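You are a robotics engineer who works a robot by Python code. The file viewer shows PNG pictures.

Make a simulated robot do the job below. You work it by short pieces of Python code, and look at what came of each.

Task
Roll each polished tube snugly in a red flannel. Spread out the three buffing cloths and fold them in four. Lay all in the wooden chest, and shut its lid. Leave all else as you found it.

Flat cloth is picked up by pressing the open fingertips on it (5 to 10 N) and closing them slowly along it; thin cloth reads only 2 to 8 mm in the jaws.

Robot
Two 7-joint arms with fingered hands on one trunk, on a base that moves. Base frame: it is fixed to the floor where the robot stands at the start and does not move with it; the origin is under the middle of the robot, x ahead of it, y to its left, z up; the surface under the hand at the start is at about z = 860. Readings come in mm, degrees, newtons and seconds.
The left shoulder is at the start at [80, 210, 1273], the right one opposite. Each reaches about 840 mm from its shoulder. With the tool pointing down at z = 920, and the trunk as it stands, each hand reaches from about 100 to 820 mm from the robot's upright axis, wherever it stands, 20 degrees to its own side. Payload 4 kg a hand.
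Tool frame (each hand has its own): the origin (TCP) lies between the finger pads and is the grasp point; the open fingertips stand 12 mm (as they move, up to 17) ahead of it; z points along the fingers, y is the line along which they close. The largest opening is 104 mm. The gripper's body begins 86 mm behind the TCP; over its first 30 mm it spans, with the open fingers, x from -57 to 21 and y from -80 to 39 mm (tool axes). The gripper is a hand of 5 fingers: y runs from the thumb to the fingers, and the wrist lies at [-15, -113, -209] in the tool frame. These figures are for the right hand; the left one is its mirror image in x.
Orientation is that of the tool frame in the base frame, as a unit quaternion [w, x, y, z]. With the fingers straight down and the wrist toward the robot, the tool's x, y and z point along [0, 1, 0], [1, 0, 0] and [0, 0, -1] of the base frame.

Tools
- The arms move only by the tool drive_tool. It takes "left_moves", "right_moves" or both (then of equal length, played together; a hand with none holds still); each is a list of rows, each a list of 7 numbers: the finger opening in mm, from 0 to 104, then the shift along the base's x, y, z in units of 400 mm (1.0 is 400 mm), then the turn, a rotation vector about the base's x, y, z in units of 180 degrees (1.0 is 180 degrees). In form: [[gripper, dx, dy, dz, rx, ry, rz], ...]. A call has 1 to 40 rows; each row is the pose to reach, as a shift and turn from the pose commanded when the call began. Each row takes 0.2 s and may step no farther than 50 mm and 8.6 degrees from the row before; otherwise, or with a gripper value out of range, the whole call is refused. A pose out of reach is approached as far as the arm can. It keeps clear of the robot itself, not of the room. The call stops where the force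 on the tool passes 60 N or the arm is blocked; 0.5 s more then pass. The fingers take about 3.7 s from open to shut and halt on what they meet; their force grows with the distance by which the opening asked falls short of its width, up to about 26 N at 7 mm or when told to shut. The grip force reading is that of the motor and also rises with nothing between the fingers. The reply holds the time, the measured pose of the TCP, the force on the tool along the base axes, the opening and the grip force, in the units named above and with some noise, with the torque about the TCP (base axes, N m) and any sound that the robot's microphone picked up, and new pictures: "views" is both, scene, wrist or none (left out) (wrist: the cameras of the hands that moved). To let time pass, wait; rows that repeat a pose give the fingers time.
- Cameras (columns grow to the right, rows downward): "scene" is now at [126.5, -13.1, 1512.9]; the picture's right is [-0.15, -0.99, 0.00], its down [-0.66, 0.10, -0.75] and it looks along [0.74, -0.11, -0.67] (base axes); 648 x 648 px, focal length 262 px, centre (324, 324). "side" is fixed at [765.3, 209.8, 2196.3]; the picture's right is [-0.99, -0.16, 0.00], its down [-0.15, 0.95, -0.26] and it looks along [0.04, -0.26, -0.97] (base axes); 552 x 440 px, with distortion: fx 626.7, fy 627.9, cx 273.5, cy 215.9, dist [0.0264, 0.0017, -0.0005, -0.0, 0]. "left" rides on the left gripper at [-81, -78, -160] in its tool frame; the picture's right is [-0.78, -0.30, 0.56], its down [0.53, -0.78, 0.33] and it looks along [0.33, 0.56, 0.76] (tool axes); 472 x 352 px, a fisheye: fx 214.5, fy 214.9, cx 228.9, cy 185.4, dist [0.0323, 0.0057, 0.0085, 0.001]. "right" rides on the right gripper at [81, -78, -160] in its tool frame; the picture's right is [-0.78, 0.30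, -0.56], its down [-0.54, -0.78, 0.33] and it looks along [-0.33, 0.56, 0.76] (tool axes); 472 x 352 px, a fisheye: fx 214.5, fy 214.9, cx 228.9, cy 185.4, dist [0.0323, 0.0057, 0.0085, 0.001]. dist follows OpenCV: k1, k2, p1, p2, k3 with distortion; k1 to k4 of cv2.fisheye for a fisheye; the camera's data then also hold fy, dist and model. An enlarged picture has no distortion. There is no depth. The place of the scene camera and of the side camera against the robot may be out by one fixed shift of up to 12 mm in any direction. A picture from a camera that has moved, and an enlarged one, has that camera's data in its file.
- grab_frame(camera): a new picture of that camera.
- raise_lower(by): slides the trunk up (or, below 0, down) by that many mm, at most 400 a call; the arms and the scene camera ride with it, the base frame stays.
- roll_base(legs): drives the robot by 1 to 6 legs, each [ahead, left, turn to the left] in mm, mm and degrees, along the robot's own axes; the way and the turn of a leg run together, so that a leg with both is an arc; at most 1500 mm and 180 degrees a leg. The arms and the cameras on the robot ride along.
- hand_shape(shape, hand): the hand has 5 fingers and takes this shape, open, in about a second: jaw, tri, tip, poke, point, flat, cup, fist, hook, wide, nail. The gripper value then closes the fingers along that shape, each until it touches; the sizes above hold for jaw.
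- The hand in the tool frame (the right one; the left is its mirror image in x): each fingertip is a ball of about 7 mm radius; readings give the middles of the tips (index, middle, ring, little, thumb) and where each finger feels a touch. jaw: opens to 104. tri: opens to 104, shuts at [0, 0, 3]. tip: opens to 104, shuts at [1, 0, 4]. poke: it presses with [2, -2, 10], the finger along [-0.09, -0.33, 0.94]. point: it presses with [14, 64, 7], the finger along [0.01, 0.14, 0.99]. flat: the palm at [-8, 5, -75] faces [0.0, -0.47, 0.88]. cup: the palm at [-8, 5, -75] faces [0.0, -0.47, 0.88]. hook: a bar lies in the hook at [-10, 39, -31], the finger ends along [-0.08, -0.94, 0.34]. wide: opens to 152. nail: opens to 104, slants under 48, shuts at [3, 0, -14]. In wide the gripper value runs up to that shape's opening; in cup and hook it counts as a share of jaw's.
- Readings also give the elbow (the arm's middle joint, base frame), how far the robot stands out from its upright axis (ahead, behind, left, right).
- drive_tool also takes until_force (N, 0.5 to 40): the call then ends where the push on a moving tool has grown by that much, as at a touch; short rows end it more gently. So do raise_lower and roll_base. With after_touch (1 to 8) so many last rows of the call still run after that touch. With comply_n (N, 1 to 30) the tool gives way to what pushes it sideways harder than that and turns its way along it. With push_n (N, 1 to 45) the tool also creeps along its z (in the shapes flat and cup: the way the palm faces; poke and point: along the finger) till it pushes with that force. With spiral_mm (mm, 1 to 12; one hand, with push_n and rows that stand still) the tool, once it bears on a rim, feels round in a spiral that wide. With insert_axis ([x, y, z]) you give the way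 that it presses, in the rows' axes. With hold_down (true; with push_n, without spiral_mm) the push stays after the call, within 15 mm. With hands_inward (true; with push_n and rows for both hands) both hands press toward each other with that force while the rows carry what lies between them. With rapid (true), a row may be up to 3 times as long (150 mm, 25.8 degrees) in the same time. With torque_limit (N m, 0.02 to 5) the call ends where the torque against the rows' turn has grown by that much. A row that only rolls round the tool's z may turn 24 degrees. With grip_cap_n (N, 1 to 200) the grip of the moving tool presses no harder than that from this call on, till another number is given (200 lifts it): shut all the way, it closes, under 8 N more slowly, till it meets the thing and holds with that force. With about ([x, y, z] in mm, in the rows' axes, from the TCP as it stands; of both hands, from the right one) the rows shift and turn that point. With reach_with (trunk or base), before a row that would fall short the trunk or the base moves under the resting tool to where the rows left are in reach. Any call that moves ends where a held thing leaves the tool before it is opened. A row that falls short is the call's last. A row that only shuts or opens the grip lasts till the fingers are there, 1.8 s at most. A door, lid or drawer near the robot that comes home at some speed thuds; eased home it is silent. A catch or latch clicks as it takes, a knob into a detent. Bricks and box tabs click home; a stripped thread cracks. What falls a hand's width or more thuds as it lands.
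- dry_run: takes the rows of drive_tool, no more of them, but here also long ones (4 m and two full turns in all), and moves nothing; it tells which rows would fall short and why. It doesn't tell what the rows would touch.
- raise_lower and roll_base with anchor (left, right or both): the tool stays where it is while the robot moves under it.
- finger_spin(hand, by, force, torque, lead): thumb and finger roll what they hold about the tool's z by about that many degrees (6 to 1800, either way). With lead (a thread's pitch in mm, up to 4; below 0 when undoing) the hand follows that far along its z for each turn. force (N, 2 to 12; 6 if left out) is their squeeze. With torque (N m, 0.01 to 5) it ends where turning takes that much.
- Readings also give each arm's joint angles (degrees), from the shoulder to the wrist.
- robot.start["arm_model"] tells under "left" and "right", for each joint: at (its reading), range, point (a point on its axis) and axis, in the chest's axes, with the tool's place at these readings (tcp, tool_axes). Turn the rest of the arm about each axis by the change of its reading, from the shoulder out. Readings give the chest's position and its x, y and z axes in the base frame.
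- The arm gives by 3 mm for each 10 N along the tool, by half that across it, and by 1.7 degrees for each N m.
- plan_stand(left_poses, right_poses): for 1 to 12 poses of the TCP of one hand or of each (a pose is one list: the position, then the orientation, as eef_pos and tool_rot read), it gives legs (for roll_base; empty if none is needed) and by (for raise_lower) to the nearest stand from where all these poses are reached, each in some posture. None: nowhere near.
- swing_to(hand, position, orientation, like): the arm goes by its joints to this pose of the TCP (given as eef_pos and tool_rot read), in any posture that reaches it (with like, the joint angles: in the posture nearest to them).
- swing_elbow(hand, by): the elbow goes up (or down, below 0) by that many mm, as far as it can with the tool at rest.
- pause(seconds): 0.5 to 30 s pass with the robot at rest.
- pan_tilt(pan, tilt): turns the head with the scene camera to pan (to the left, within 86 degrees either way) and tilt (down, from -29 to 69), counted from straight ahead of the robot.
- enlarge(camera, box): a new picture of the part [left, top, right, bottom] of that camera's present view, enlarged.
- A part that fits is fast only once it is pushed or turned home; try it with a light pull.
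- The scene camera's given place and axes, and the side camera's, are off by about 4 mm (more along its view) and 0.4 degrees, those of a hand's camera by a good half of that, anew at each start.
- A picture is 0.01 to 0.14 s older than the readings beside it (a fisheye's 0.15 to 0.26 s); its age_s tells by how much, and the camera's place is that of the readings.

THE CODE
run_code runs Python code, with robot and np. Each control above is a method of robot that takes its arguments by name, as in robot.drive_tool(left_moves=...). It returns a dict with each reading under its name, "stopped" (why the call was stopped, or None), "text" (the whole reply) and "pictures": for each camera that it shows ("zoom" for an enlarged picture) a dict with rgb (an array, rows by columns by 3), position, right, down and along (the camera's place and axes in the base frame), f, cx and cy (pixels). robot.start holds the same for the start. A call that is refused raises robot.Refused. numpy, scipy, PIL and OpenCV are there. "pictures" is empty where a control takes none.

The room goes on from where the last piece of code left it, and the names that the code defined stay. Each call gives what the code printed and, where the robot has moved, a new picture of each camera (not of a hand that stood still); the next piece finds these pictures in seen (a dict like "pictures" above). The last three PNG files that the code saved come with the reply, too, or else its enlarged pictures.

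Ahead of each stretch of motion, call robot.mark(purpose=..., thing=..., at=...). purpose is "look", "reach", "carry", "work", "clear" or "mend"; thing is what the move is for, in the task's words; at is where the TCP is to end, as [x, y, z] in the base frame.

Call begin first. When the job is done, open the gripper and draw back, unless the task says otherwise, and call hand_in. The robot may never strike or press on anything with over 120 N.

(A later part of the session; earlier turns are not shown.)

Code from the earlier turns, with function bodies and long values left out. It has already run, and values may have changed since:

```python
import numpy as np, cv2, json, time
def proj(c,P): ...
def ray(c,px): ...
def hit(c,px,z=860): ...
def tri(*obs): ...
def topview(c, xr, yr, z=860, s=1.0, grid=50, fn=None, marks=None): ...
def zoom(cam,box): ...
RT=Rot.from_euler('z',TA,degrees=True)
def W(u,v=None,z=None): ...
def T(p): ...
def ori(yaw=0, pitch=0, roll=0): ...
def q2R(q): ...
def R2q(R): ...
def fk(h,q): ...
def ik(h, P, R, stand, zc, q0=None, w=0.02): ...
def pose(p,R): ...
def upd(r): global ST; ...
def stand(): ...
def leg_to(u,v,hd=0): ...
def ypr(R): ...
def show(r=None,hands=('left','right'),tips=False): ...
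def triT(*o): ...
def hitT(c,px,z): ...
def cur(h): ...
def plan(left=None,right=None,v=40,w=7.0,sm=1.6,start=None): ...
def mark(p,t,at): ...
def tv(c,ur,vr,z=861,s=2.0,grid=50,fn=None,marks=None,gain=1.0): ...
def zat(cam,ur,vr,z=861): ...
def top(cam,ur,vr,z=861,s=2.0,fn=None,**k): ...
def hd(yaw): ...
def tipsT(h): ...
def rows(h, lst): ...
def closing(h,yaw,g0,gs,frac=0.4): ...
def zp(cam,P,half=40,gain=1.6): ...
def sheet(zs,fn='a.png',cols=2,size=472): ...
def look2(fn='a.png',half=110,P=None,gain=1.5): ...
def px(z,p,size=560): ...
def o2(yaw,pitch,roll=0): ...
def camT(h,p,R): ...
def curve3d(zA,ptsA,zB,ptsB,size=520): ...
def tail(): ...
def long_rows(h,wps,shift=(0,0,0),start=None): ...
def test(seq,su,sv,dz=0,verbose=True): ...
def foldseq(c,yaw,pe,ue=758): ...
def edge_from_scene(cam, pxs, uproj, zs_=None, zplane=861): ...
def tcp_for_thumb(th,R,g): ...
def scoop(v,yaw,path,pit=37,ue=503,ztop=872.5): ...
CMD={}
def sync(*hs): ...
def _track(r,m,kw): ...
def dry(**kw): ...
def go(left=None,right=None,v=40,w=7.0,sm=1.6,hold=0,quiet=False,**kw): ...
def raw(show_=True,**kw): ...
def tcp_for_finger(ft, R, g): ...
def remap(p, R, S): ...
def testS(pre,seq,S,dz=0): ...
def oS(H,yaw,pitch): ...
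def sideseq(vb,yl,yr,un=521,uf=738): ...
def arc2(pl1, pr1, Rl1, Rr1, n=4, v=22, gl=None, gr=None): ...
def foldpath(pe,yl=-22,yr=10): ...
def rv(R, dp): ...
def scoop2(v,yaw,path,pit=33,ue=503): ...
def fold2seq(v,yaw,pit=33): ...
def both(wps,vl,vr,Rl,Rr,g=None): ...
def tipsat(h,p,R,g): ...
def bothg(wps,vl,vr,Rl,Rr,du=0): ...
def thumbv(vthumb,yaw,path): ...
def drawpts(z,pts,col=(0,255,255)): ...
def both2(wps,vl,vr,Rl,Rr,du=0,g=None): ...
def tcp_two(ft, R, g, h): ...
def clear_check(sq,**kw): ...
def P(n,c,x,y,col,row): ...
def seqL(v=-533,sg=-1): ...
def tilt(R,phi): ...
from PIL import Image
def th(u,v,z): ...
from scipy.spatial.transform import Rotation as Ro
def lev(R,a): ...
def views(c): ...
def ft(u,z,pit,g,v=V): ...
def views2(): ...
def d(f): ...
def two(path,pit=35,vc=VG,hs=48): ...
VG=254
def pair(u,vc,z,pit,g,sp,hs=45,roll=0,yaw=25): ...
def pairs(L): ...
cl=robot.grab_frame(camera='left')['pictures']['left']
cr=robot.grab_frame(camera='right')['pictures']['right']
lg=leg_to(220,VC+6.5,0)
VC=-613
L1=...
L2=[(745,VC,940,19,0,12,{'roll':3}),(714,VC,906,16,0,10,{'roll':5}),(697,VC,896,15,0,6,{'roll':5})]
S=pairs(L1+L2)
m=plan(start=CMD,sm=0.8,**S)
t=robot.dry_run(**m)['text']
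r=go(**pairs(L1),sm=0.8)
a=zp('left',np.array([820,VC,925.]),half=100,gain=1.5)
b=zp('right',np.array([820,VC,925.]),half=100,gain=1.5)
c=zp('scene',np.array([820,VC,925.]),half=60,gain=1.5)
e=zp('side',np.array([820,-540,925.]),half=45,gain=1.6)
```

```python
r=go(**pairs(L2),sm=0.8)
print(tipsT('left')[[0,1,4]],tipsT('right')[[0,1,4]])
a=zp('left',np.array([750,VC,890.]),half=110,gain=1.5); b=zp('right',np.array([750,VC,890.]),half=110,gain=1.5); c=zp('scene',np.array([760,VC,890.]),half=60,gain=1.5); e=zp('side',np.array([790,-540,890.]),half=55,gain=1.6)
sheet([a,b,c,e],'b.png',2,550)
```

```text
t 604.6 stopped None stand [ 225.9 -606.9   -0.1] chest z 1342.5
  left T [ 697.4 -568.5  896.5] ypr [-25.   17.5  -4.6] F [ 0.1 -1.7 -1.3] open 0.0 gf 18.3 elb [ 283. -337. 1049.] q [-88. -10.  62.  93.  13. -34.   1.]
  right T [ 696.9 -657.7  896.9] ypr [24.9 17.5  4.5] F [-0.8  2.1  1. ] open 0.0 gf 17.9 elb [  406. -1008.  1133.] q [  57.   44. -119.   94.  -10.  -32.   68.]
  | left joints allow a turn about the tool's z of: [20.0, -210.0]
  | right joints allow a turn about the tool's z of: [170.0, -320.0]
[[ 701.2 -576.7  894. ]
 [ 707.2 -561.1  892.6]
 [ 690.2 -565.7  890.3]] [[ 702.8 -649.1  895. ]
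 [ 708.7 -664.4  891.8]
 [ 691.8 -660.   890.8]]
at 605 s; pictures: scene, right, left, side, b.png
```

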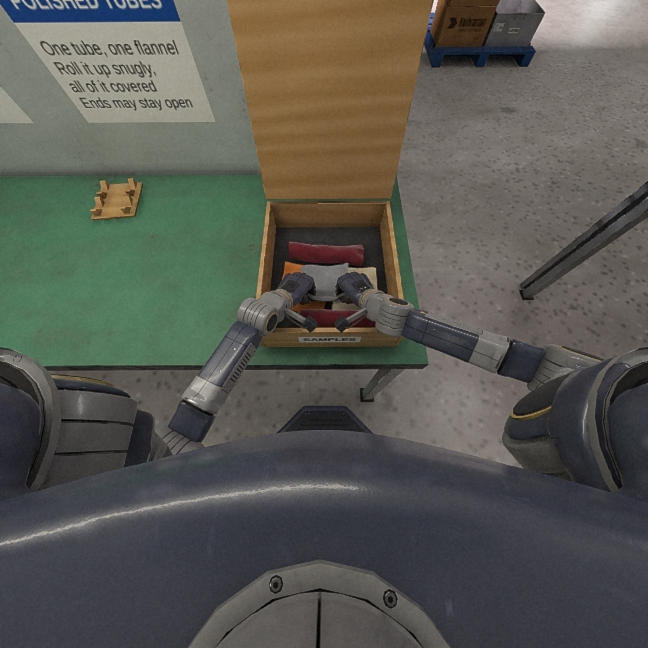

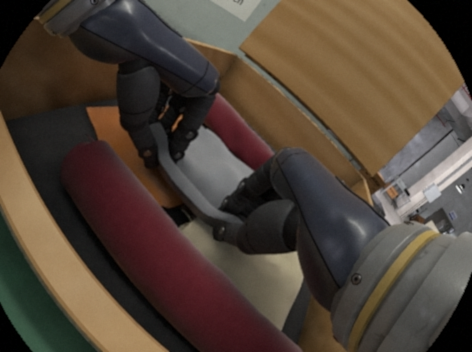

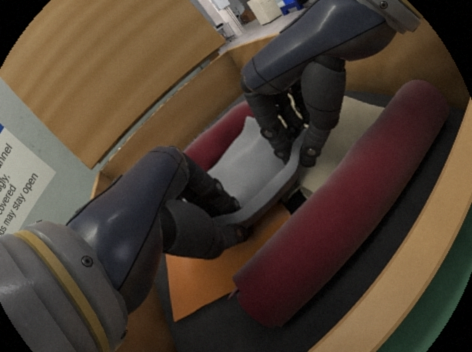

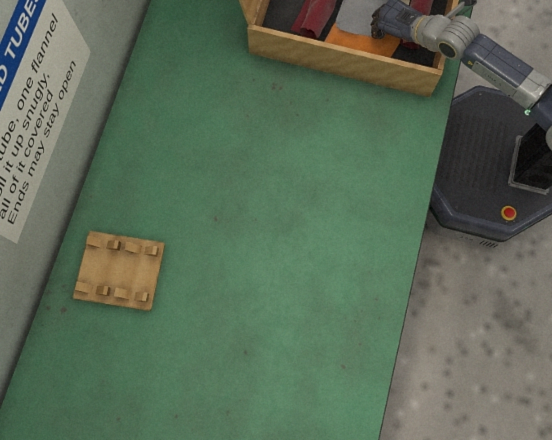

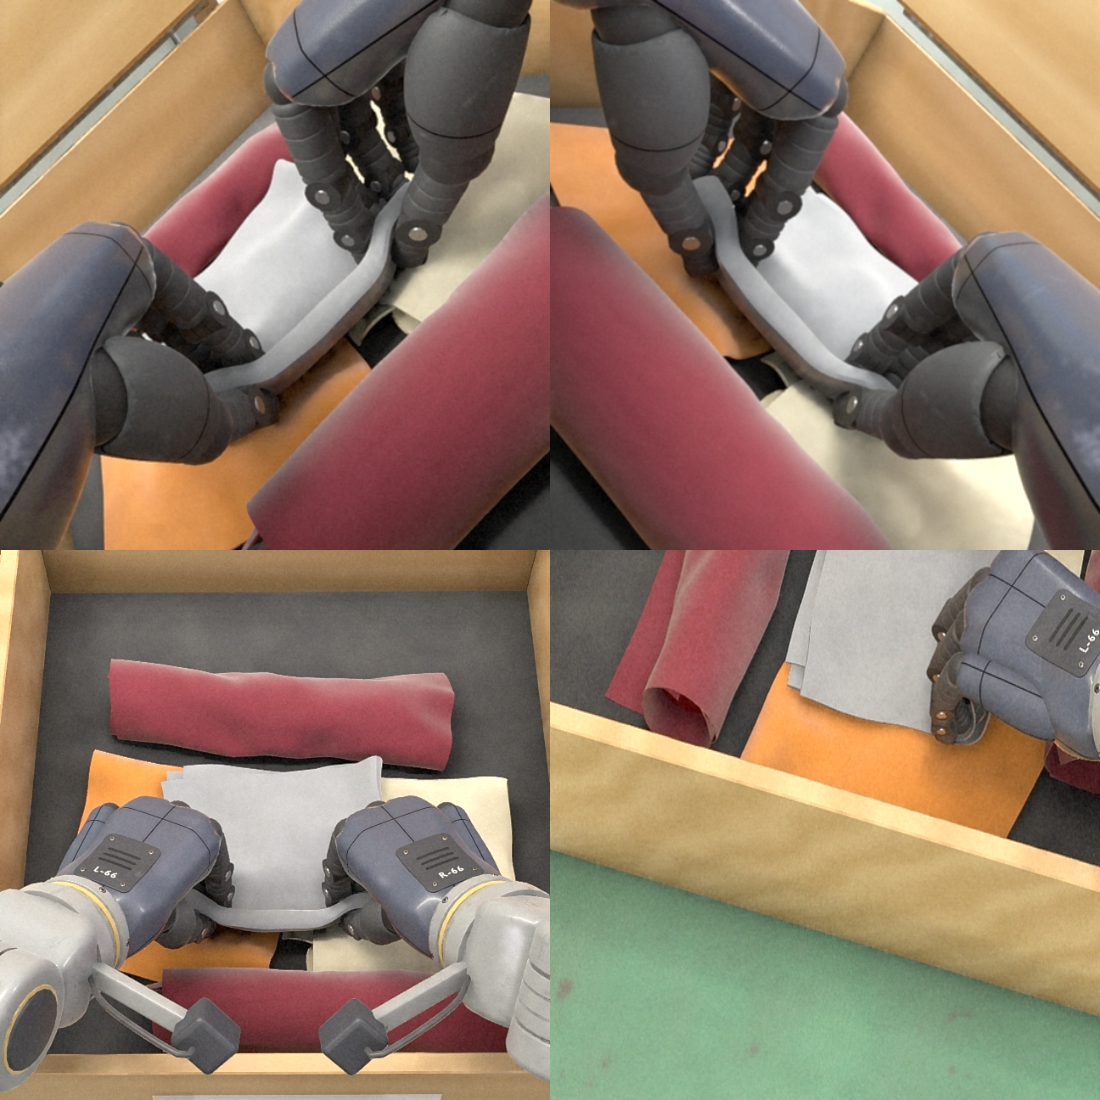

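```python
mark('clear','grey buffing cloth',(692,VC+50,915))
S=pairs([(696,VC,898,15,20,2,{'roll':5}),(695,VC,901,14,52,2,{'roll':5,'hs':47}),(690,VC,912,13,56,5,{'roll':5,'hs':50})])
clear_check(S,sm=0.5)
m=plan(start=CMD,sm=0.5,**S); t=robot.dry_run(**m)['text']; print(np.round(m['left_moves'],1)[:,0],t[:100])
assert 'every row is in reach' in t
r=go(**S,sm=0.5)
print(tipsT('left')[[0,1,4]],tipsT('right')[[0,1,4]])
a=zp('left',np.array([700,VC,890.]),half=110,gain=1.5); b=zp('right',np.array([700,VC,890.]),half=110,gain=1.5); c=zp('scene',np.array([740,VC,890.]),half=60,gain=1.5); e=zp('side',np.array([750,-540,890.]),half=55,gain=1.6)
sheet([a,b,c,e],'b.png',2,550)
```

```text
[(65, 70, 890, 890), (65, 68, 890, 890), (65, 66, 890, 890), (66, 64, 890, 890), (66, 62, 890, 890), (66, 60, 889, 889), (67, 60, 889, 889), (67, 58, 889, 889), (68, 56, 889, 889), (69, 58, 893, 893), (71, 60, 897, 897), (72, 60, 900, 900)]
[ 5.8 11.6 17.5 23.3 29.1 34.9 40.7 46.6 52.1 53.7 55.2 56. ] every row is in reach
left fingertips at the last pose, as now bent (base frame): [[627.0, -645.0, 9
t 608.3 stopped None stand [ 225.9 -606.9   -0.1] chest z 1343.0
  left T [ 690.6 -563.8  912.2] ypr [-25.1  15.1  -4.7] F [ 0.2 -1.5 -0.6] open 54.8 gf 0.2 elb [ 283. -339. 1049.] q [-87. -10.  63.  97.  14. -41.  -0.]
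  right T [ 690.3 -663.6  911.8] ypr [25.2 15.1  4.4] F [-0.8  0.3 -0.1] open 54.8 gf 0.1 elb [  418. -1019.  1152.] q [  56.   49. -119.   98.   -3.  -35.   66.]
  | left joints allow a turn about the tool's z of: [20.0, -210.0]
  | right joints allow a turn about the tool's z of: [160.0, -320.0]
[[ 719.  -585.4  918.4]
 [ 727.1 -568.4  916.4]
 [ 659.1 -549.7  899.6]] [[ 718.  -644.5  917.4]
 [ 726.3 -659.6  915.7]
 [ 659.2 -677.8  900.3]]
at 608 s; pictures: scene, right, left, side, b.png
```

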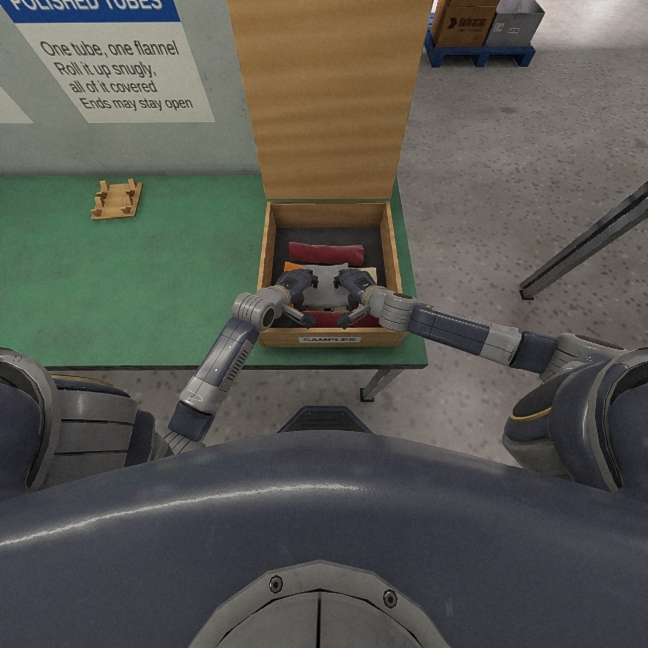

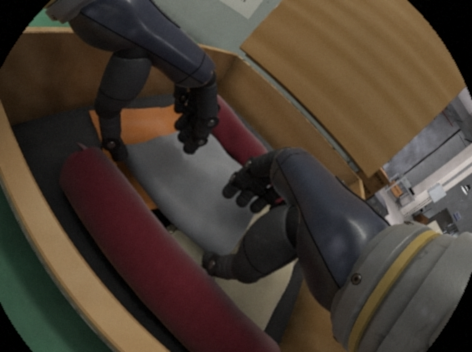

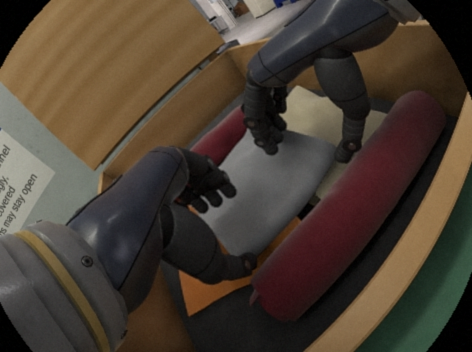

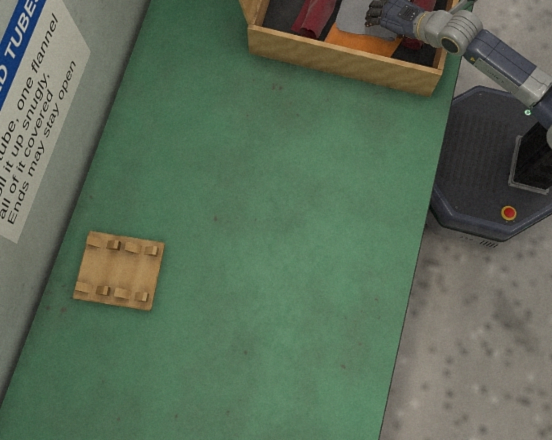

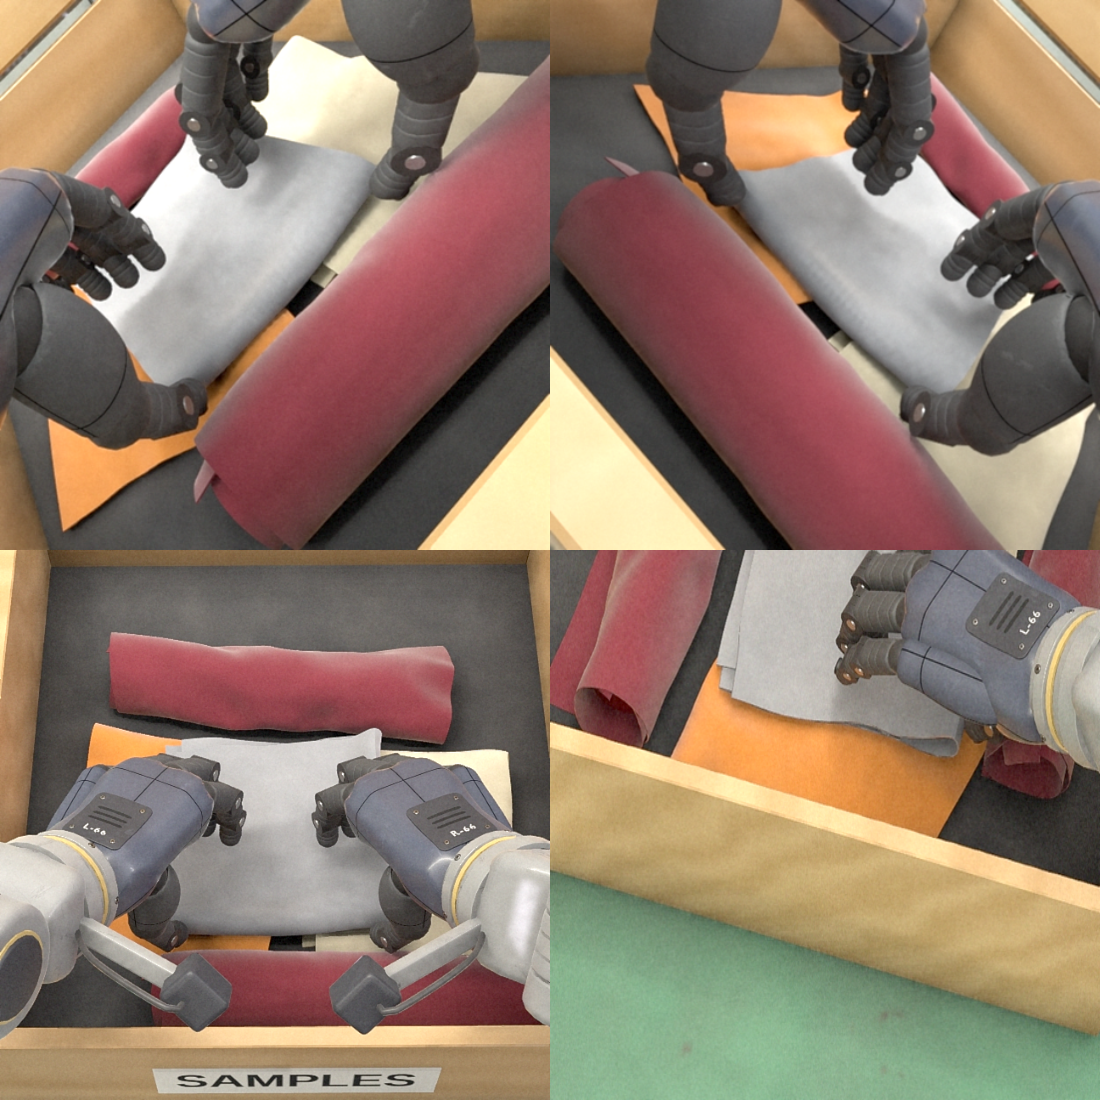

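```python
za=robot.enlarge(camera='scene',box=[215,0,435,220])['pictures']['zoom']
Image.fromarray(np.clip(za['rgb']*1.2,0,255).astype('uint8')).save('a.png')
zd=robot.enlarge(camera='side',box=[195,0,285,72])['pictures']['zoom']
Image.fromarray(np.clip(zd['rgb']*1.5,0,255).astype('uint8')).resize((1104,886),Image.LANCZOS).save('b.png')
zl=robot.enlarge(camera='left',box=[60,130,140,210])['pictures']['zoom']
zr=robot.enlarge(camera='right',box=[335,135,415,215])['pictures']['zoom']
Image.fromarray(np.hstack([np.clip(z['rgb']*1.5,0,255).astype('uint8') for z in (zl,zr)])).save('c.png')
```

```text
at 608 s; pictures: a.png, b.png, c.png
```

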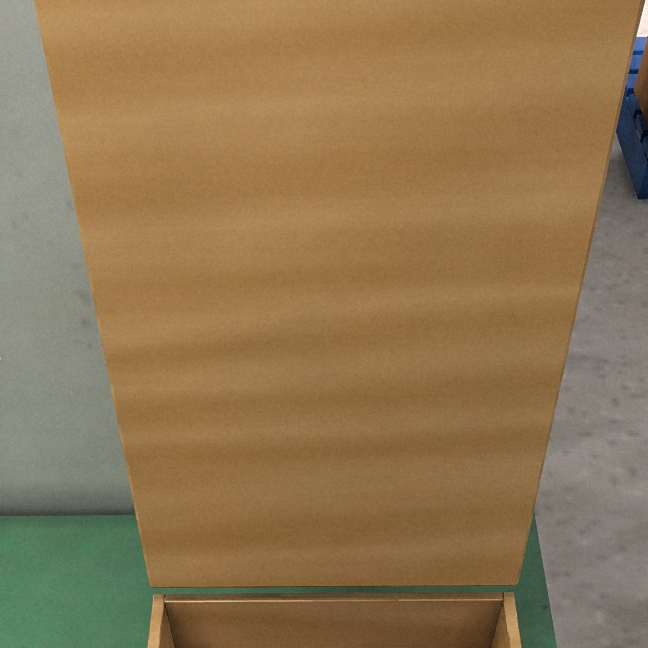

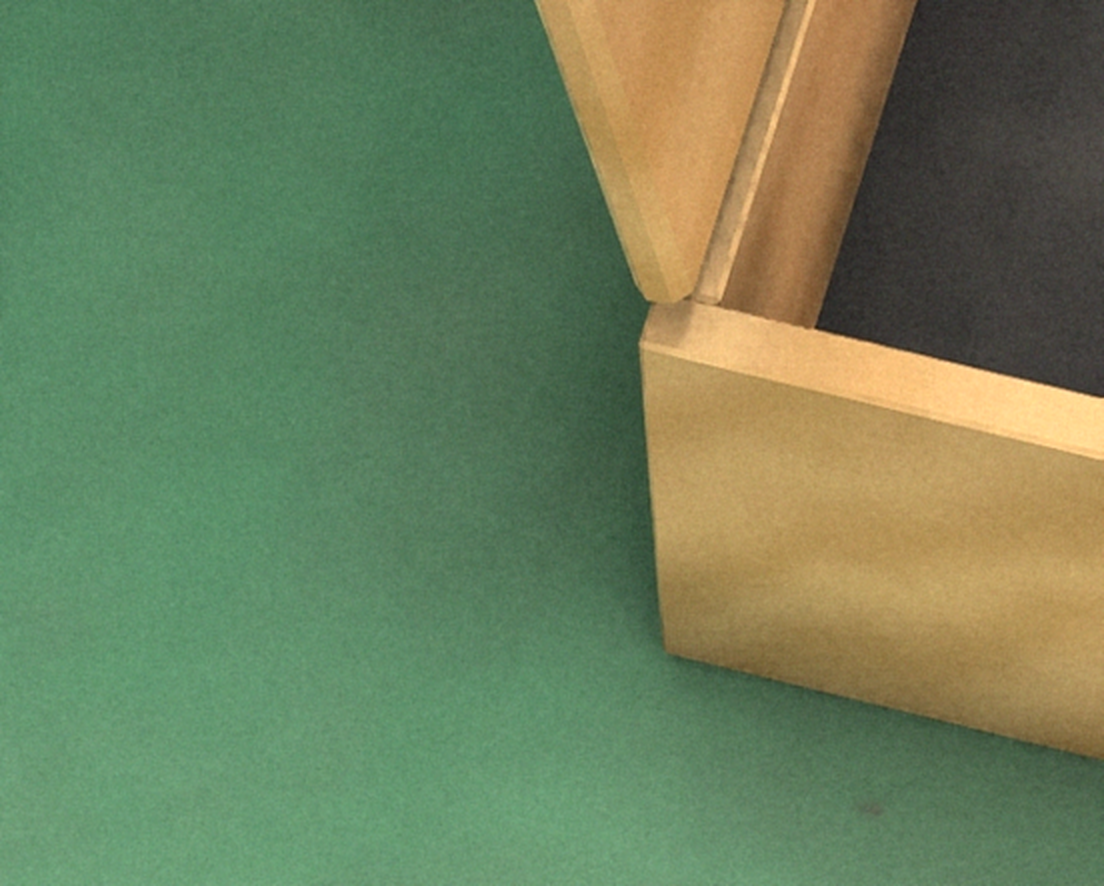

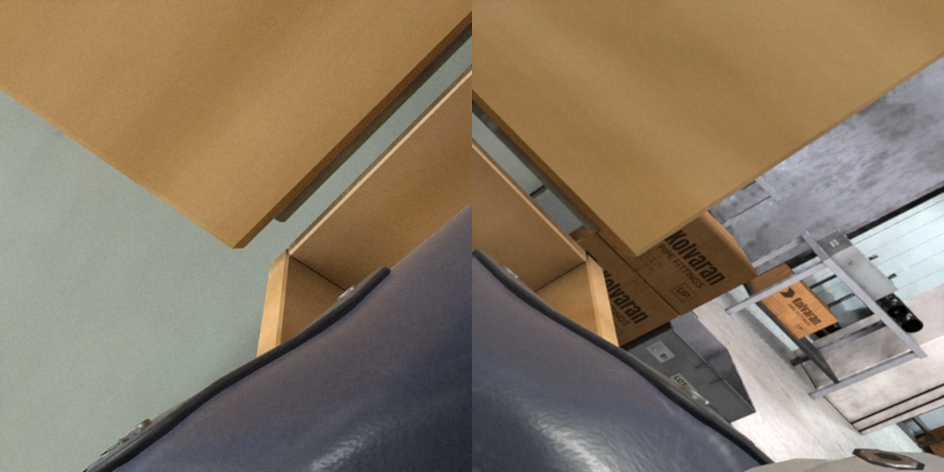

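```python
print('lid LL',triT((za,(149,586)),(zl,(234,248))), triT((zd,(345,148)),(zl,(234,248))))
print('chest BL',triT((za,(154,595)),(zl,(273,262))), triT((zd,(320.5,172.5)),(zl,(273,262))))
print('lid LR',triT((za,(517,585)),(zr,(168,257))))
print('chest BR',triT((za,(513,593)),(zr,(129,265))))
print('hinge bar end', hitT(zl,(283,222),990))
def hitV(c,p,v):
    a=np.array(hitT(c,p,1000.)); o=T(np.array(c['position'])); d=a-o; return np.round(o+d*(v-o[1])/d[1],1)
print(hitV(za,(149,586),-431),hitV(za,(35,0),-431),hitV(za,(517,585),-813),hitV(za,(644,0),-813))
print(hitV(zl,(234,248),-431),hitV(zl,(0,90),-431),hitV(zl,(283,222),-445))
print(hitV(zd,(320.5,172.5),-432),hitV(zd,(334,326),-432),hitV(zd,(345,148),-432),hitV(zd,(283,0),-432),hitV(zd,(267,0),-432),hitV(zd,(322,148),-432))
```

```text
lid LL (array([ 975.5, -438.8,  989.1]), array([1.1, 1.1])) (array([ 987.5, -432.6,  985.2]), array([3.9, 3.9]))
chest BL (array([ 980.9, -440.6,  973.7]), array([1.4, 1.4])) (array([ 997.4, -432.3,  967.8]), array([5.1, 5.1]))
lid LR (array([ 978.3, -809. ,  986.4]), array([0.4, 0.4]))
chest BR (array([ 986.4, -807.7,  970.4]), array([1.5, 1.5]))
hinge bar end [ 934.5 -472.1  990. ]
[1001. -431.  967.] [1068.1 -431.  1348.1] [ 992.6 -813.   974.4] [1061.7 -813.  1349.4]
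[1003.2 -431.   985.1] [1017.4 -431.  1080.1] [1032.4 -445.   973.6]
[ 996.9 -432.   958.8] [ 996.1 -432.   850.7] [ 987. -432.  979.] [1005.9 -432.  1060.7] [1011.5 -432.  1058.4] [ 995.7 -432.   975.4]
at 608 s; pictures: none, as the robot has not moved
```

```python
PIV=np.array([999.,981.]); TM=7.0; VE=-432.
def lidpose(phi,rho,p,yaw,d,nof=0.):
    Rv=Ro.from_rotvec(RT.apply([0,1,0])*np.radians(phi))
    R=Rv*ori(yaw,p)
    f=np.radians(phi); e=np.array([-np.cos(f),np.sin(f)]); n=np.array([np.sin(f),np.cos(f)])
    c=PIV+rho*e+(nof-TM)*n
    mid=np.array([c[0],VE-d,c[1]])
    return mid-RT.inv().apply(R.apply([0,0,3.3])),R
def arcw(phi):
    p=np.interp(phi,[0,10,50,85,100],[50,54,85,116,122]); yaw=np.interp(phi,[0,100],[-68,-92]); d=np.interp(phi,[0,60,100],[28,28,33]); rho=np.interp(phi,[0,100],[375,350])
    return lidpose(phi,rho,p,yaw,d)
for phi in (100,85,70,50,30,10,3):
    P,R=arcw(phi); print(phi,np.round(P),np.round(P+RT.inv().apply(R.apply([15,-113,-209]))),np.round(tipsat('left',P,R,28)[[0,3,4]]).tolist())
P0,R0_=arcw(100.5)
pre=P0+np.array([0,75,0])
Rs=cur('left')[1]; print(np.degrees((R0_*Rs.inv()).magnitude()))
from scipy.spatial.transform import Slerp
sl=Slerp([0,1],Ro.concatenate([Rs,R0_]))
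sq={'left':[((692,-555,960),sl(0.0),58,16),((712,-510,1040),sl(0.1),60,28),((860,-365,1200),sl(0.55),62,42),(pre,R0_,62,36)],
    'right':[((692,-672,960),cur('right')[1],58,16),((685,-720,1035),ori(20,14),60,28),((630,-880,1045),ori(6,10),62,42),((610,-935,1035),ori(0,8),62,36)]}
m=plan(start=CMD,sm=1.2,**sq); t=robot.dry_run(**m)['text']; print(len(m['left_moves']),t[:300])
test({'left':[(w[0],w[1]) for w in sq['left']]+[arcw(a) for a in (100,85,70,50,30,10,3)]},225.9,-606.9)
```

```text
100 [1051. -462. 1327.] [ 844. -345. 1344.] [[1072.0, -454.0, 1329.0], [1055.0, -440.0, 1283.0], [1034.0, -476.0, 1331.0]]
85 [ 960. -460. 1333.] [ 768. -321. 1305.] [[980.0, -454.0, 1341.0], [978.0, -437.0, 1293.0], [941.0, -472.0, 1331.0]]
70 [ 869. -458. 1315.] [ 722. -278. 1262.] [[887.0, -458.0, 1328.0], [901.0, -436.0, 1283.0], [850.0, -466.0, 1307.0]]
50 [ 760. -457. 1255.] [ 673. -239. 1212.] [[773.0, -463.0, 1272.0], [804.0, -438.0, 1240.0], [744.0, -458.0, 1240.0]]
30 [ 677. -457. 1160.] [ 621. -226. 1155.] [[684.0, -469.0, 1178.0], [724.0, -441.0, 1163.0], [665.0, -452.0, 1142.0]]
10 [ 630. -457. 1041.] [ 572. -231. 1083.] [[632.0, -474.0, 1056.0], [675.0, -445.0, 1060.0], [623.0, -447.0, 1022.0]]
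3 [ 624. -458.  996.] [ 556. -234. 1042.] [[625.0, -475.0, 1010.0], [666.0, -445.0, 1020.0], [619.0, -447.0, 977.0]]
96.37288260233582
21 every row is in reach
left fingertips at the last pose, as now bent (base frame): [[1039.0, -489.0, 1327.0], [1036.0, -490.0, 1310.0], [1032.0, -487.0, 1293.0], [1025.0, -475.0, 1279.0], [975.0, -520.0, 1333.0]]
right fingertips at the last pose, as now bent (base frame): [[538.0, -995.0, 1036.0], [
225.9 -606.9 0 every row is in reach
at 608 s; pictures: scene, side
```

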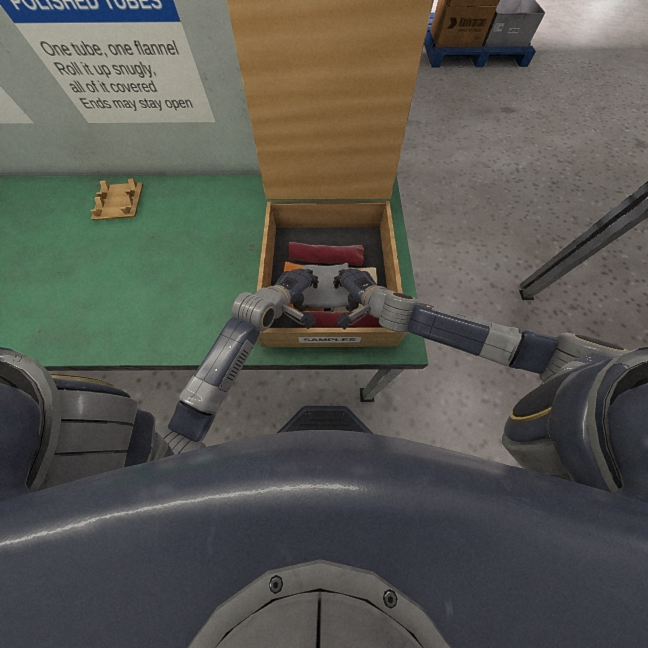

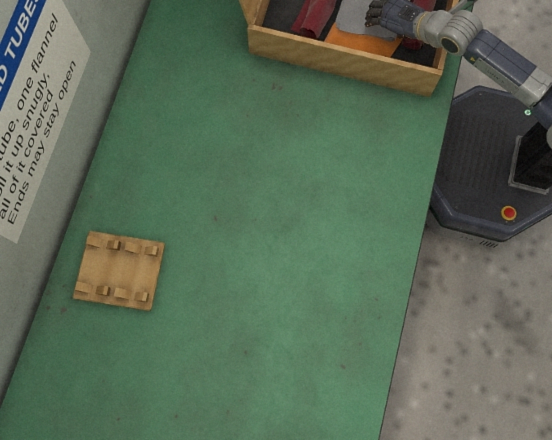

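```python
sq['left'][0]=((697,-557,955),sl(0.0),58,14); sq['right'][0]=((697,-670,955),cur('right')[1],58,14)
m=plan(start=CMD,sm=1.0,**sq); t=robot.dry_run(**m)['text']; assert 'every row is in reach' in t
mark('reach','lid of the wooden chest',tuple(np.round(pre)))
r=go(**sq,sm=1.0)
print(tipsT('left'))
top('scene',(560,1000),(-810,-430),z=885,s=2.2,fn='a.png',gain=1.4)
zr=robot.enlarge(camera='right',box=[0,40,200,240])['pictures']['zoom']
Image.fromarray(np.clip(zr['rgb']*1.6,0,255).astype('uint8')).resize((800,800),Image.LANCZOS).save('b.png')
top('side',(570,950),(-640,-470),z=888,s=2.5,fn='c.png',gain=1.6)
```

```text
t 613.0 stopped None stand [ 225.9 -606.9   -0.1] chest z 1342.1
  left T [1054.8 -387.9 1326.7] ypr [100.4 -68.4 -79.4] F [-4.1 -1.5 -4.1] open 60.1 gf 0.1 elb [ 599. -438. 1304.] q [ -4.  84.  70.  37.   4. -54.  21.]
  right T [ 610.2 -936.2 1034.6] ypr [0.1 8.  0.2] F [-0.9  0.4 -1.9] open 60.4 gf 0.1 elb [  235. -1112.  1336.] q [  99.   87. -121.  125.   27.  -34.   60.]
  | left joints allow a turn about the tool's z of: [50.0, -40.0]
  | right joints allow a turn about the tool's z of: [120.0, -20.0]
[[1089.6 -370.5 1326.1]
 [1085.8 -371.6 1308.1]
 [1082.5 -369.4 1293. ]
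 [1073.4 -358.1 1277.8]
 [1025.  -411.  1332.9]]
at 613 s; pictures: scene, right, left, side, a.png, b.png, c.png
```

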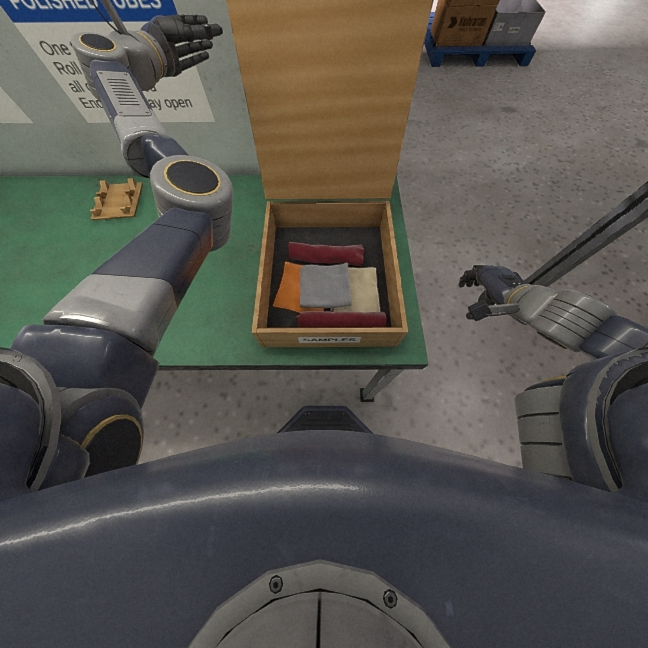

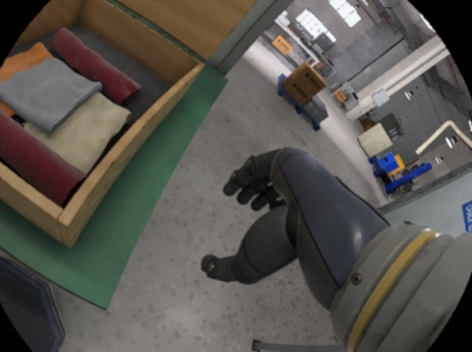

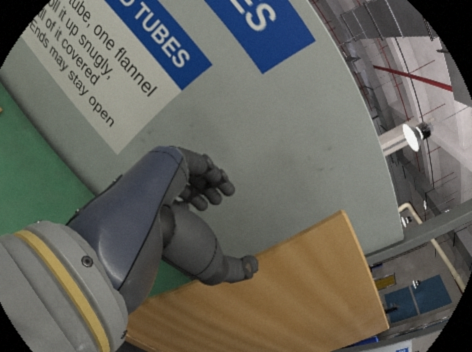

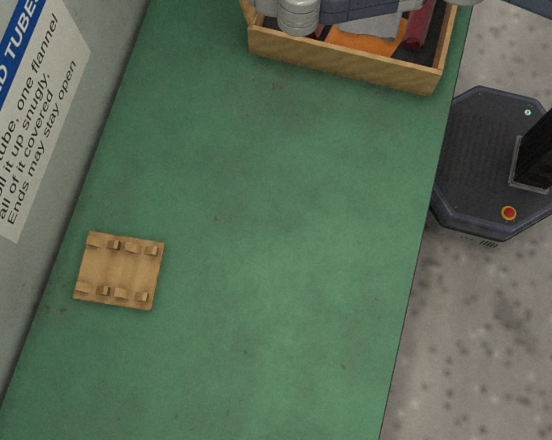

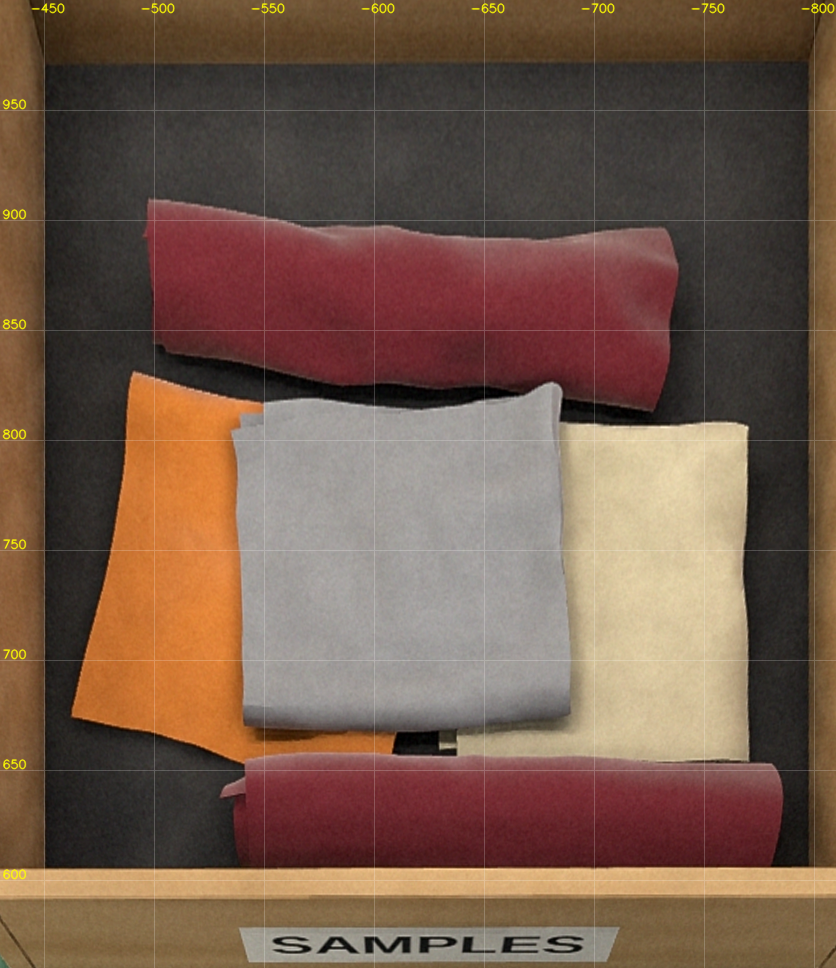

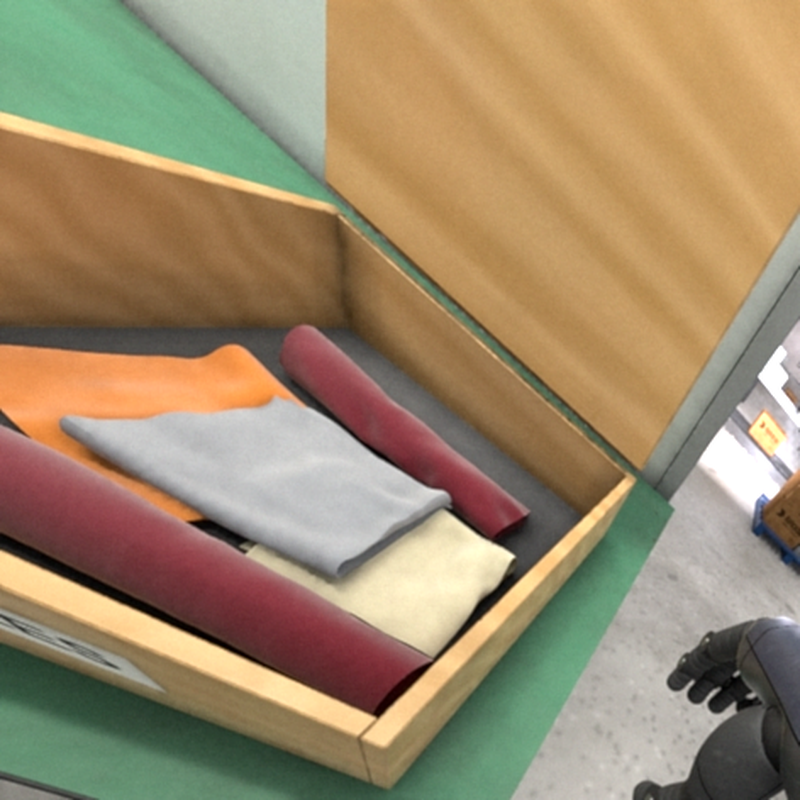

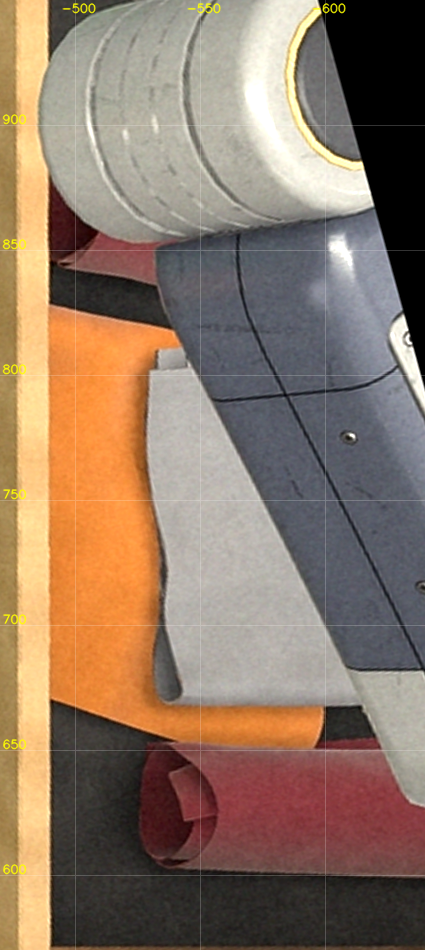

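```python
zl=robot.enlarge(camera='left',box=[230,180,400,350])['pictures']['zoom']
Image.fromarray(np.clip(zl['rgb']*1.2,0,255).astype('uint8')).resize((944,944),Image.LANCZOS).save('a.png')
za=robot.enlarge(camera='scene',box=[170,0,270,100])['pictures']['zoom']
Image.fromarray(np.clip(za['rgb']*1.3,0,255).astype('uint8')).save('b.png')
zl2=robot.enlarge(camera='left',box=[100,250,200,350])['pictures']['zoom']
Image.fromarray(np.clip(zl2['rgb']*1.3,0,255).astype('uint8')).save('c.png')
print(T(np.array(zl['position'])))
```

```text
[ 921.40236358 -291.04819944 1430.8       ]
at 613 s; pictures: a.png, b.png, c.png
```

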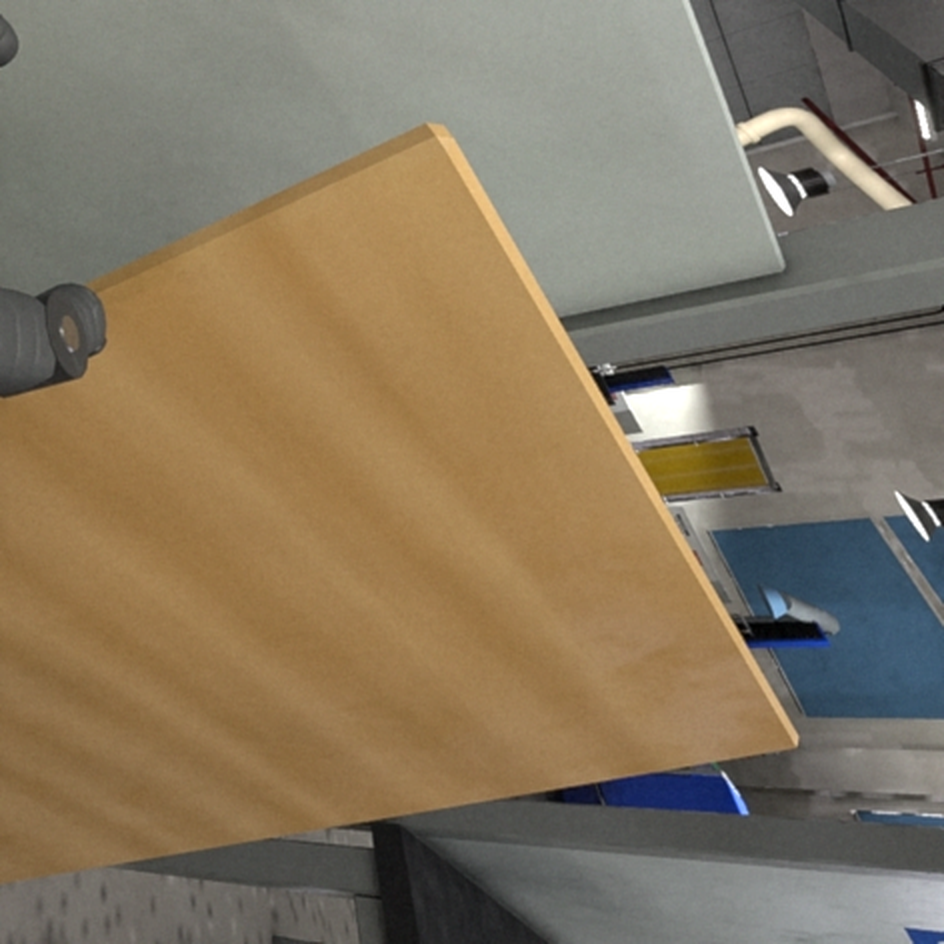

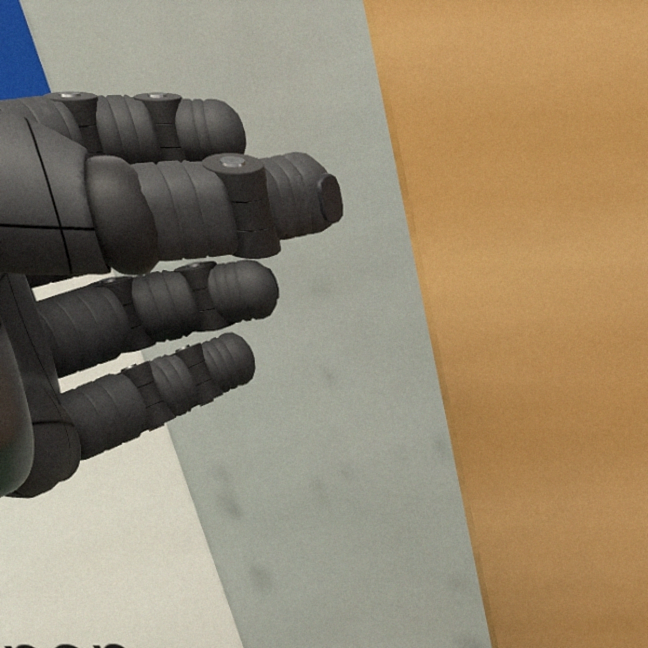

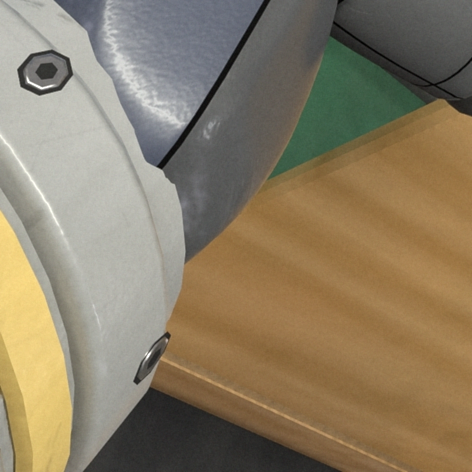

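```python
def ray(c,p):
    o=T(np.array(c['position'])); d=np.array(c['along'])+np.array(c['right'])*(p[0]-c['cx'])/c['f']+np.array(c['down'])*(p[1]-c['cy'])/c['f']
    d=RT.inv().apply(d); return o,d/np.linalg.norm(d)
o1,a=ray(za,(363,0)); _,b=ray(za,(492,648)); n1=np.cross(a,b); n1/=np.linalg.norm(n1)
print('thumb seen vs told', hitV(za,(318,197),-411), 'index',hitV(za,(218,128),-370.5))
for nm,c,p in (('top inner',zl,(219,69)),('mid inner',zl,(50,146)),('low inner',zl2,(447,110)),('low2',zl2,(272,189))):
    o,d=ray(c,p); s=((o1-o)@n1)/(d@n1); print(nm,np.round(o+s*d,1),hitV(c,p,-432))
for v in (-432,-438):
    print(v,'top in',hitV(zl,(219,69),v),'top out',hitV(zl,(214,62),v),'top right',hitV(zl,(397.5,373.5),-1244-v),'mid in',hitV(zl,(50,146),v),'mid out',hitV(zl,(43,141.5),v))
print(zl['f'],zl['cx'],zl['rgb'].shape)
```

```text
Traceback (most recent call last):
  File "code268", line 5, in <module>
    print('thumb seen vs told', hitV(za,(318,197),-411), 'index',hitV(za,(218,128),-370.5))
                                ~~~~^^^^^^^^^^^^^^^^^^^
  File "code264", line 7, in hitV
    a=np.array(hitT(c,p,1000.)); o=T(np.array(c['position'])); d=a-o; return np.round(o+d*(v-o[1])/d[1],1)
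               ~~~~^^^^^^^^^^^
  File "code13", line 4, in hitT
    def hitT(c,px,z): return T(hit(c,px,z)).round(1)
                               ~~~^^^^^^^^
  File "code2", line 35, in hit
    d=ray(c,px); return c['position']+d*(z-c['position'][2])/d[2]
                                      ~^^~~~~~~~~~~~~~~~~~~~
TypeError: can't multiply sequence by non-int of type 'numpy.float64'
at 613 s; pictures: none, as the robot has not moved
```

```python
import cv2
def ray(c,p):
    K=np.array([[c['f'],0,c['cx']],[0,c.get('fy',c['f']),c['cy']],[0,0,1.]])
    q=np.array([[p]],float)
    if c.get('dist') is not None:
        D=np.array(c['dist'],float)
        x,y=(cv2.fisheye.undistortPoints(q,K,D) if len(D)==4 else cv2.undistortPoints(q,K,D)).ravel()
    else: x,y=(p[0]-c['cx'])/K[0,0],(p[1]-c['cy'])/K[1,1]
    d=np.array(c['along'])+np.array(c['right'])*x+np.array(c['down'])*y
    return d/np.linalg.norm(d)
def rayT(c,p): return T(np.array(c['position'])),RT.inv().apply(ray(c,p))
o1,a=rayT(za,(363,0)); _,b=rayT(za,(492,648)); n1=np.cross(a,b); n1/=np.linalg.norm(n1)
def hitV(c,p,v):
    o,d=rayT(c,p); return np.round(o+d*(v-o[1])/d[1],1)
def hitU(c,p,u):
    o,d=rayT(c,p); return np.round(o+d*(u-o[0])/d[0],1)
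print('thumb seen', hitU(za,(318,197),1025), 'index',hitU(za,(218,128),1089.6))
for nm,c,p in (('top inner',zl,(219,69)),('mid inner',zl,(50,146)),('low inner',zl2,(447,110)),('low2',zl2,(272,189))):
    o,d=rayT(c,p); s=((o1-o)@n1)/(d@n1); print(nm,np.round(o+s*d,1),hitV(c,p,-432))
for v in (-432,-438):
    print(v,'top in',hitV(zl,(219,69),v),'top out',hitV(zl,(214,62),v),'top right',hitV(zl,(397.5,373.5),-1244-v),'mid in',hitV(zl,(50,146),v),'mid out',hitV(zl,(43,141.5),v))
```

```text
thumb seen [1025.  -414.9 1321.4] index [1089.6 -371.7 1315.5]
top inner [1065.1 -433.5 1416.5] [1063.6 -432.  1416.7]
mid inner [1050.4 -433.6 1325.6] [1049.  -432.  1326.7]
low inner [1035.8 -434.1 1247.7] [1034.1 -432.  1250.4]
low2 [1019.7 -434.2 1148.7] [1018.3 -432.  1152.9]
-432 top in [1063.6 -432.  1416.7] top out [1068.8 -432.  1415.9] top right [1063.4 -812.  1414.9] mid in [1049.  -432.  1326.7] mid out [1053.4 -432.  1321.7]
-438 top in [1069.6 -438.  1416.1] top out [1075.  -438.  1415.2] top right [1061.7 -806.  1415.1] mid in [1054.4 -438.  1322.3] mid out [1059.  -438.  1317.1]
at 613 s; pictures: none, as the robot has not moved
```

```python
PIV=np.array([1000.5,980.5]); VE=-433.
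P0,R0_=arcw(99.7); print(np.round(P0))
r=go(left=[(P0+np.array([0,20,0]),R0_,50,18),(P0,R0_,32,8)],sm=0.8)
print(tipsT('left'))
mark('work','lid of the wooden chest',tuple(np.round(arcw(3)[0])))
r=go(left=[arcw(96)+(30,6),arcw(93)+(30,6)],sm=0.5,until_force=15)
print(tipsT('left'))
zl=robot.enlarge(camera='left',box=[160,130,380,350])['pictures']['zoom']
Image.fromarray(np.clip(zl['rgb']*1.2,0,255).astype('uint8')).save('a.png')
```

```text
[1051. -463. 1327.]
t 615.5 stopped None stand [ 225.9 -606.9   -0.1] chest z 1341.7
  left T [1051.  -463.8 1327.7] ypr [100.6 -68.5 -80. ] F [-3.1 -1.3 -3.1] open 31.8 gf 0.1 elb [ 584. -495. 1297.] q [-15.  83.  71.  45.   1. -50.  23.]
  | left joints allow a turn about the tool's z of: [60.0, -50.0]
[[1073.3 -455.  1329.7]
 [1070.5 -455.3 1312.9]
 [1065.9 -452.7 1296.3]
 [1059.3 -441.1 1283.7]
 [1033.1 -479.1 1331.1]]
t 617.7 stopped None stand [ 225.9 -606.9   -0.1] chest z 1341.7
  left T [1012.4 -463.7 1331.9] ypr [ 93.4 -64.3 -87. ] F [ 1.4 -2.  -3.6] open 28.9 gf 0.0 elb [ 572. -515. 1276.] q [-20.  78.  72.  57.  12. -59.  13.]
  | left_touch: [-, -, -, [45.8, 22.6, -21.0], -]
  | left joints allow a turn about the tool's z of: [70.0, -80.0]
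[[1034.7 -455.9 1337.3]
 [1032.8 -456.8 1320.3]
 [1030.8 -453.7 1302.8]
 [1024.8 -441.3 1287.6]
 [ 994.1 -478.1 1333.1]]
at 618 s; pictures: scene, left, side, a.png
```

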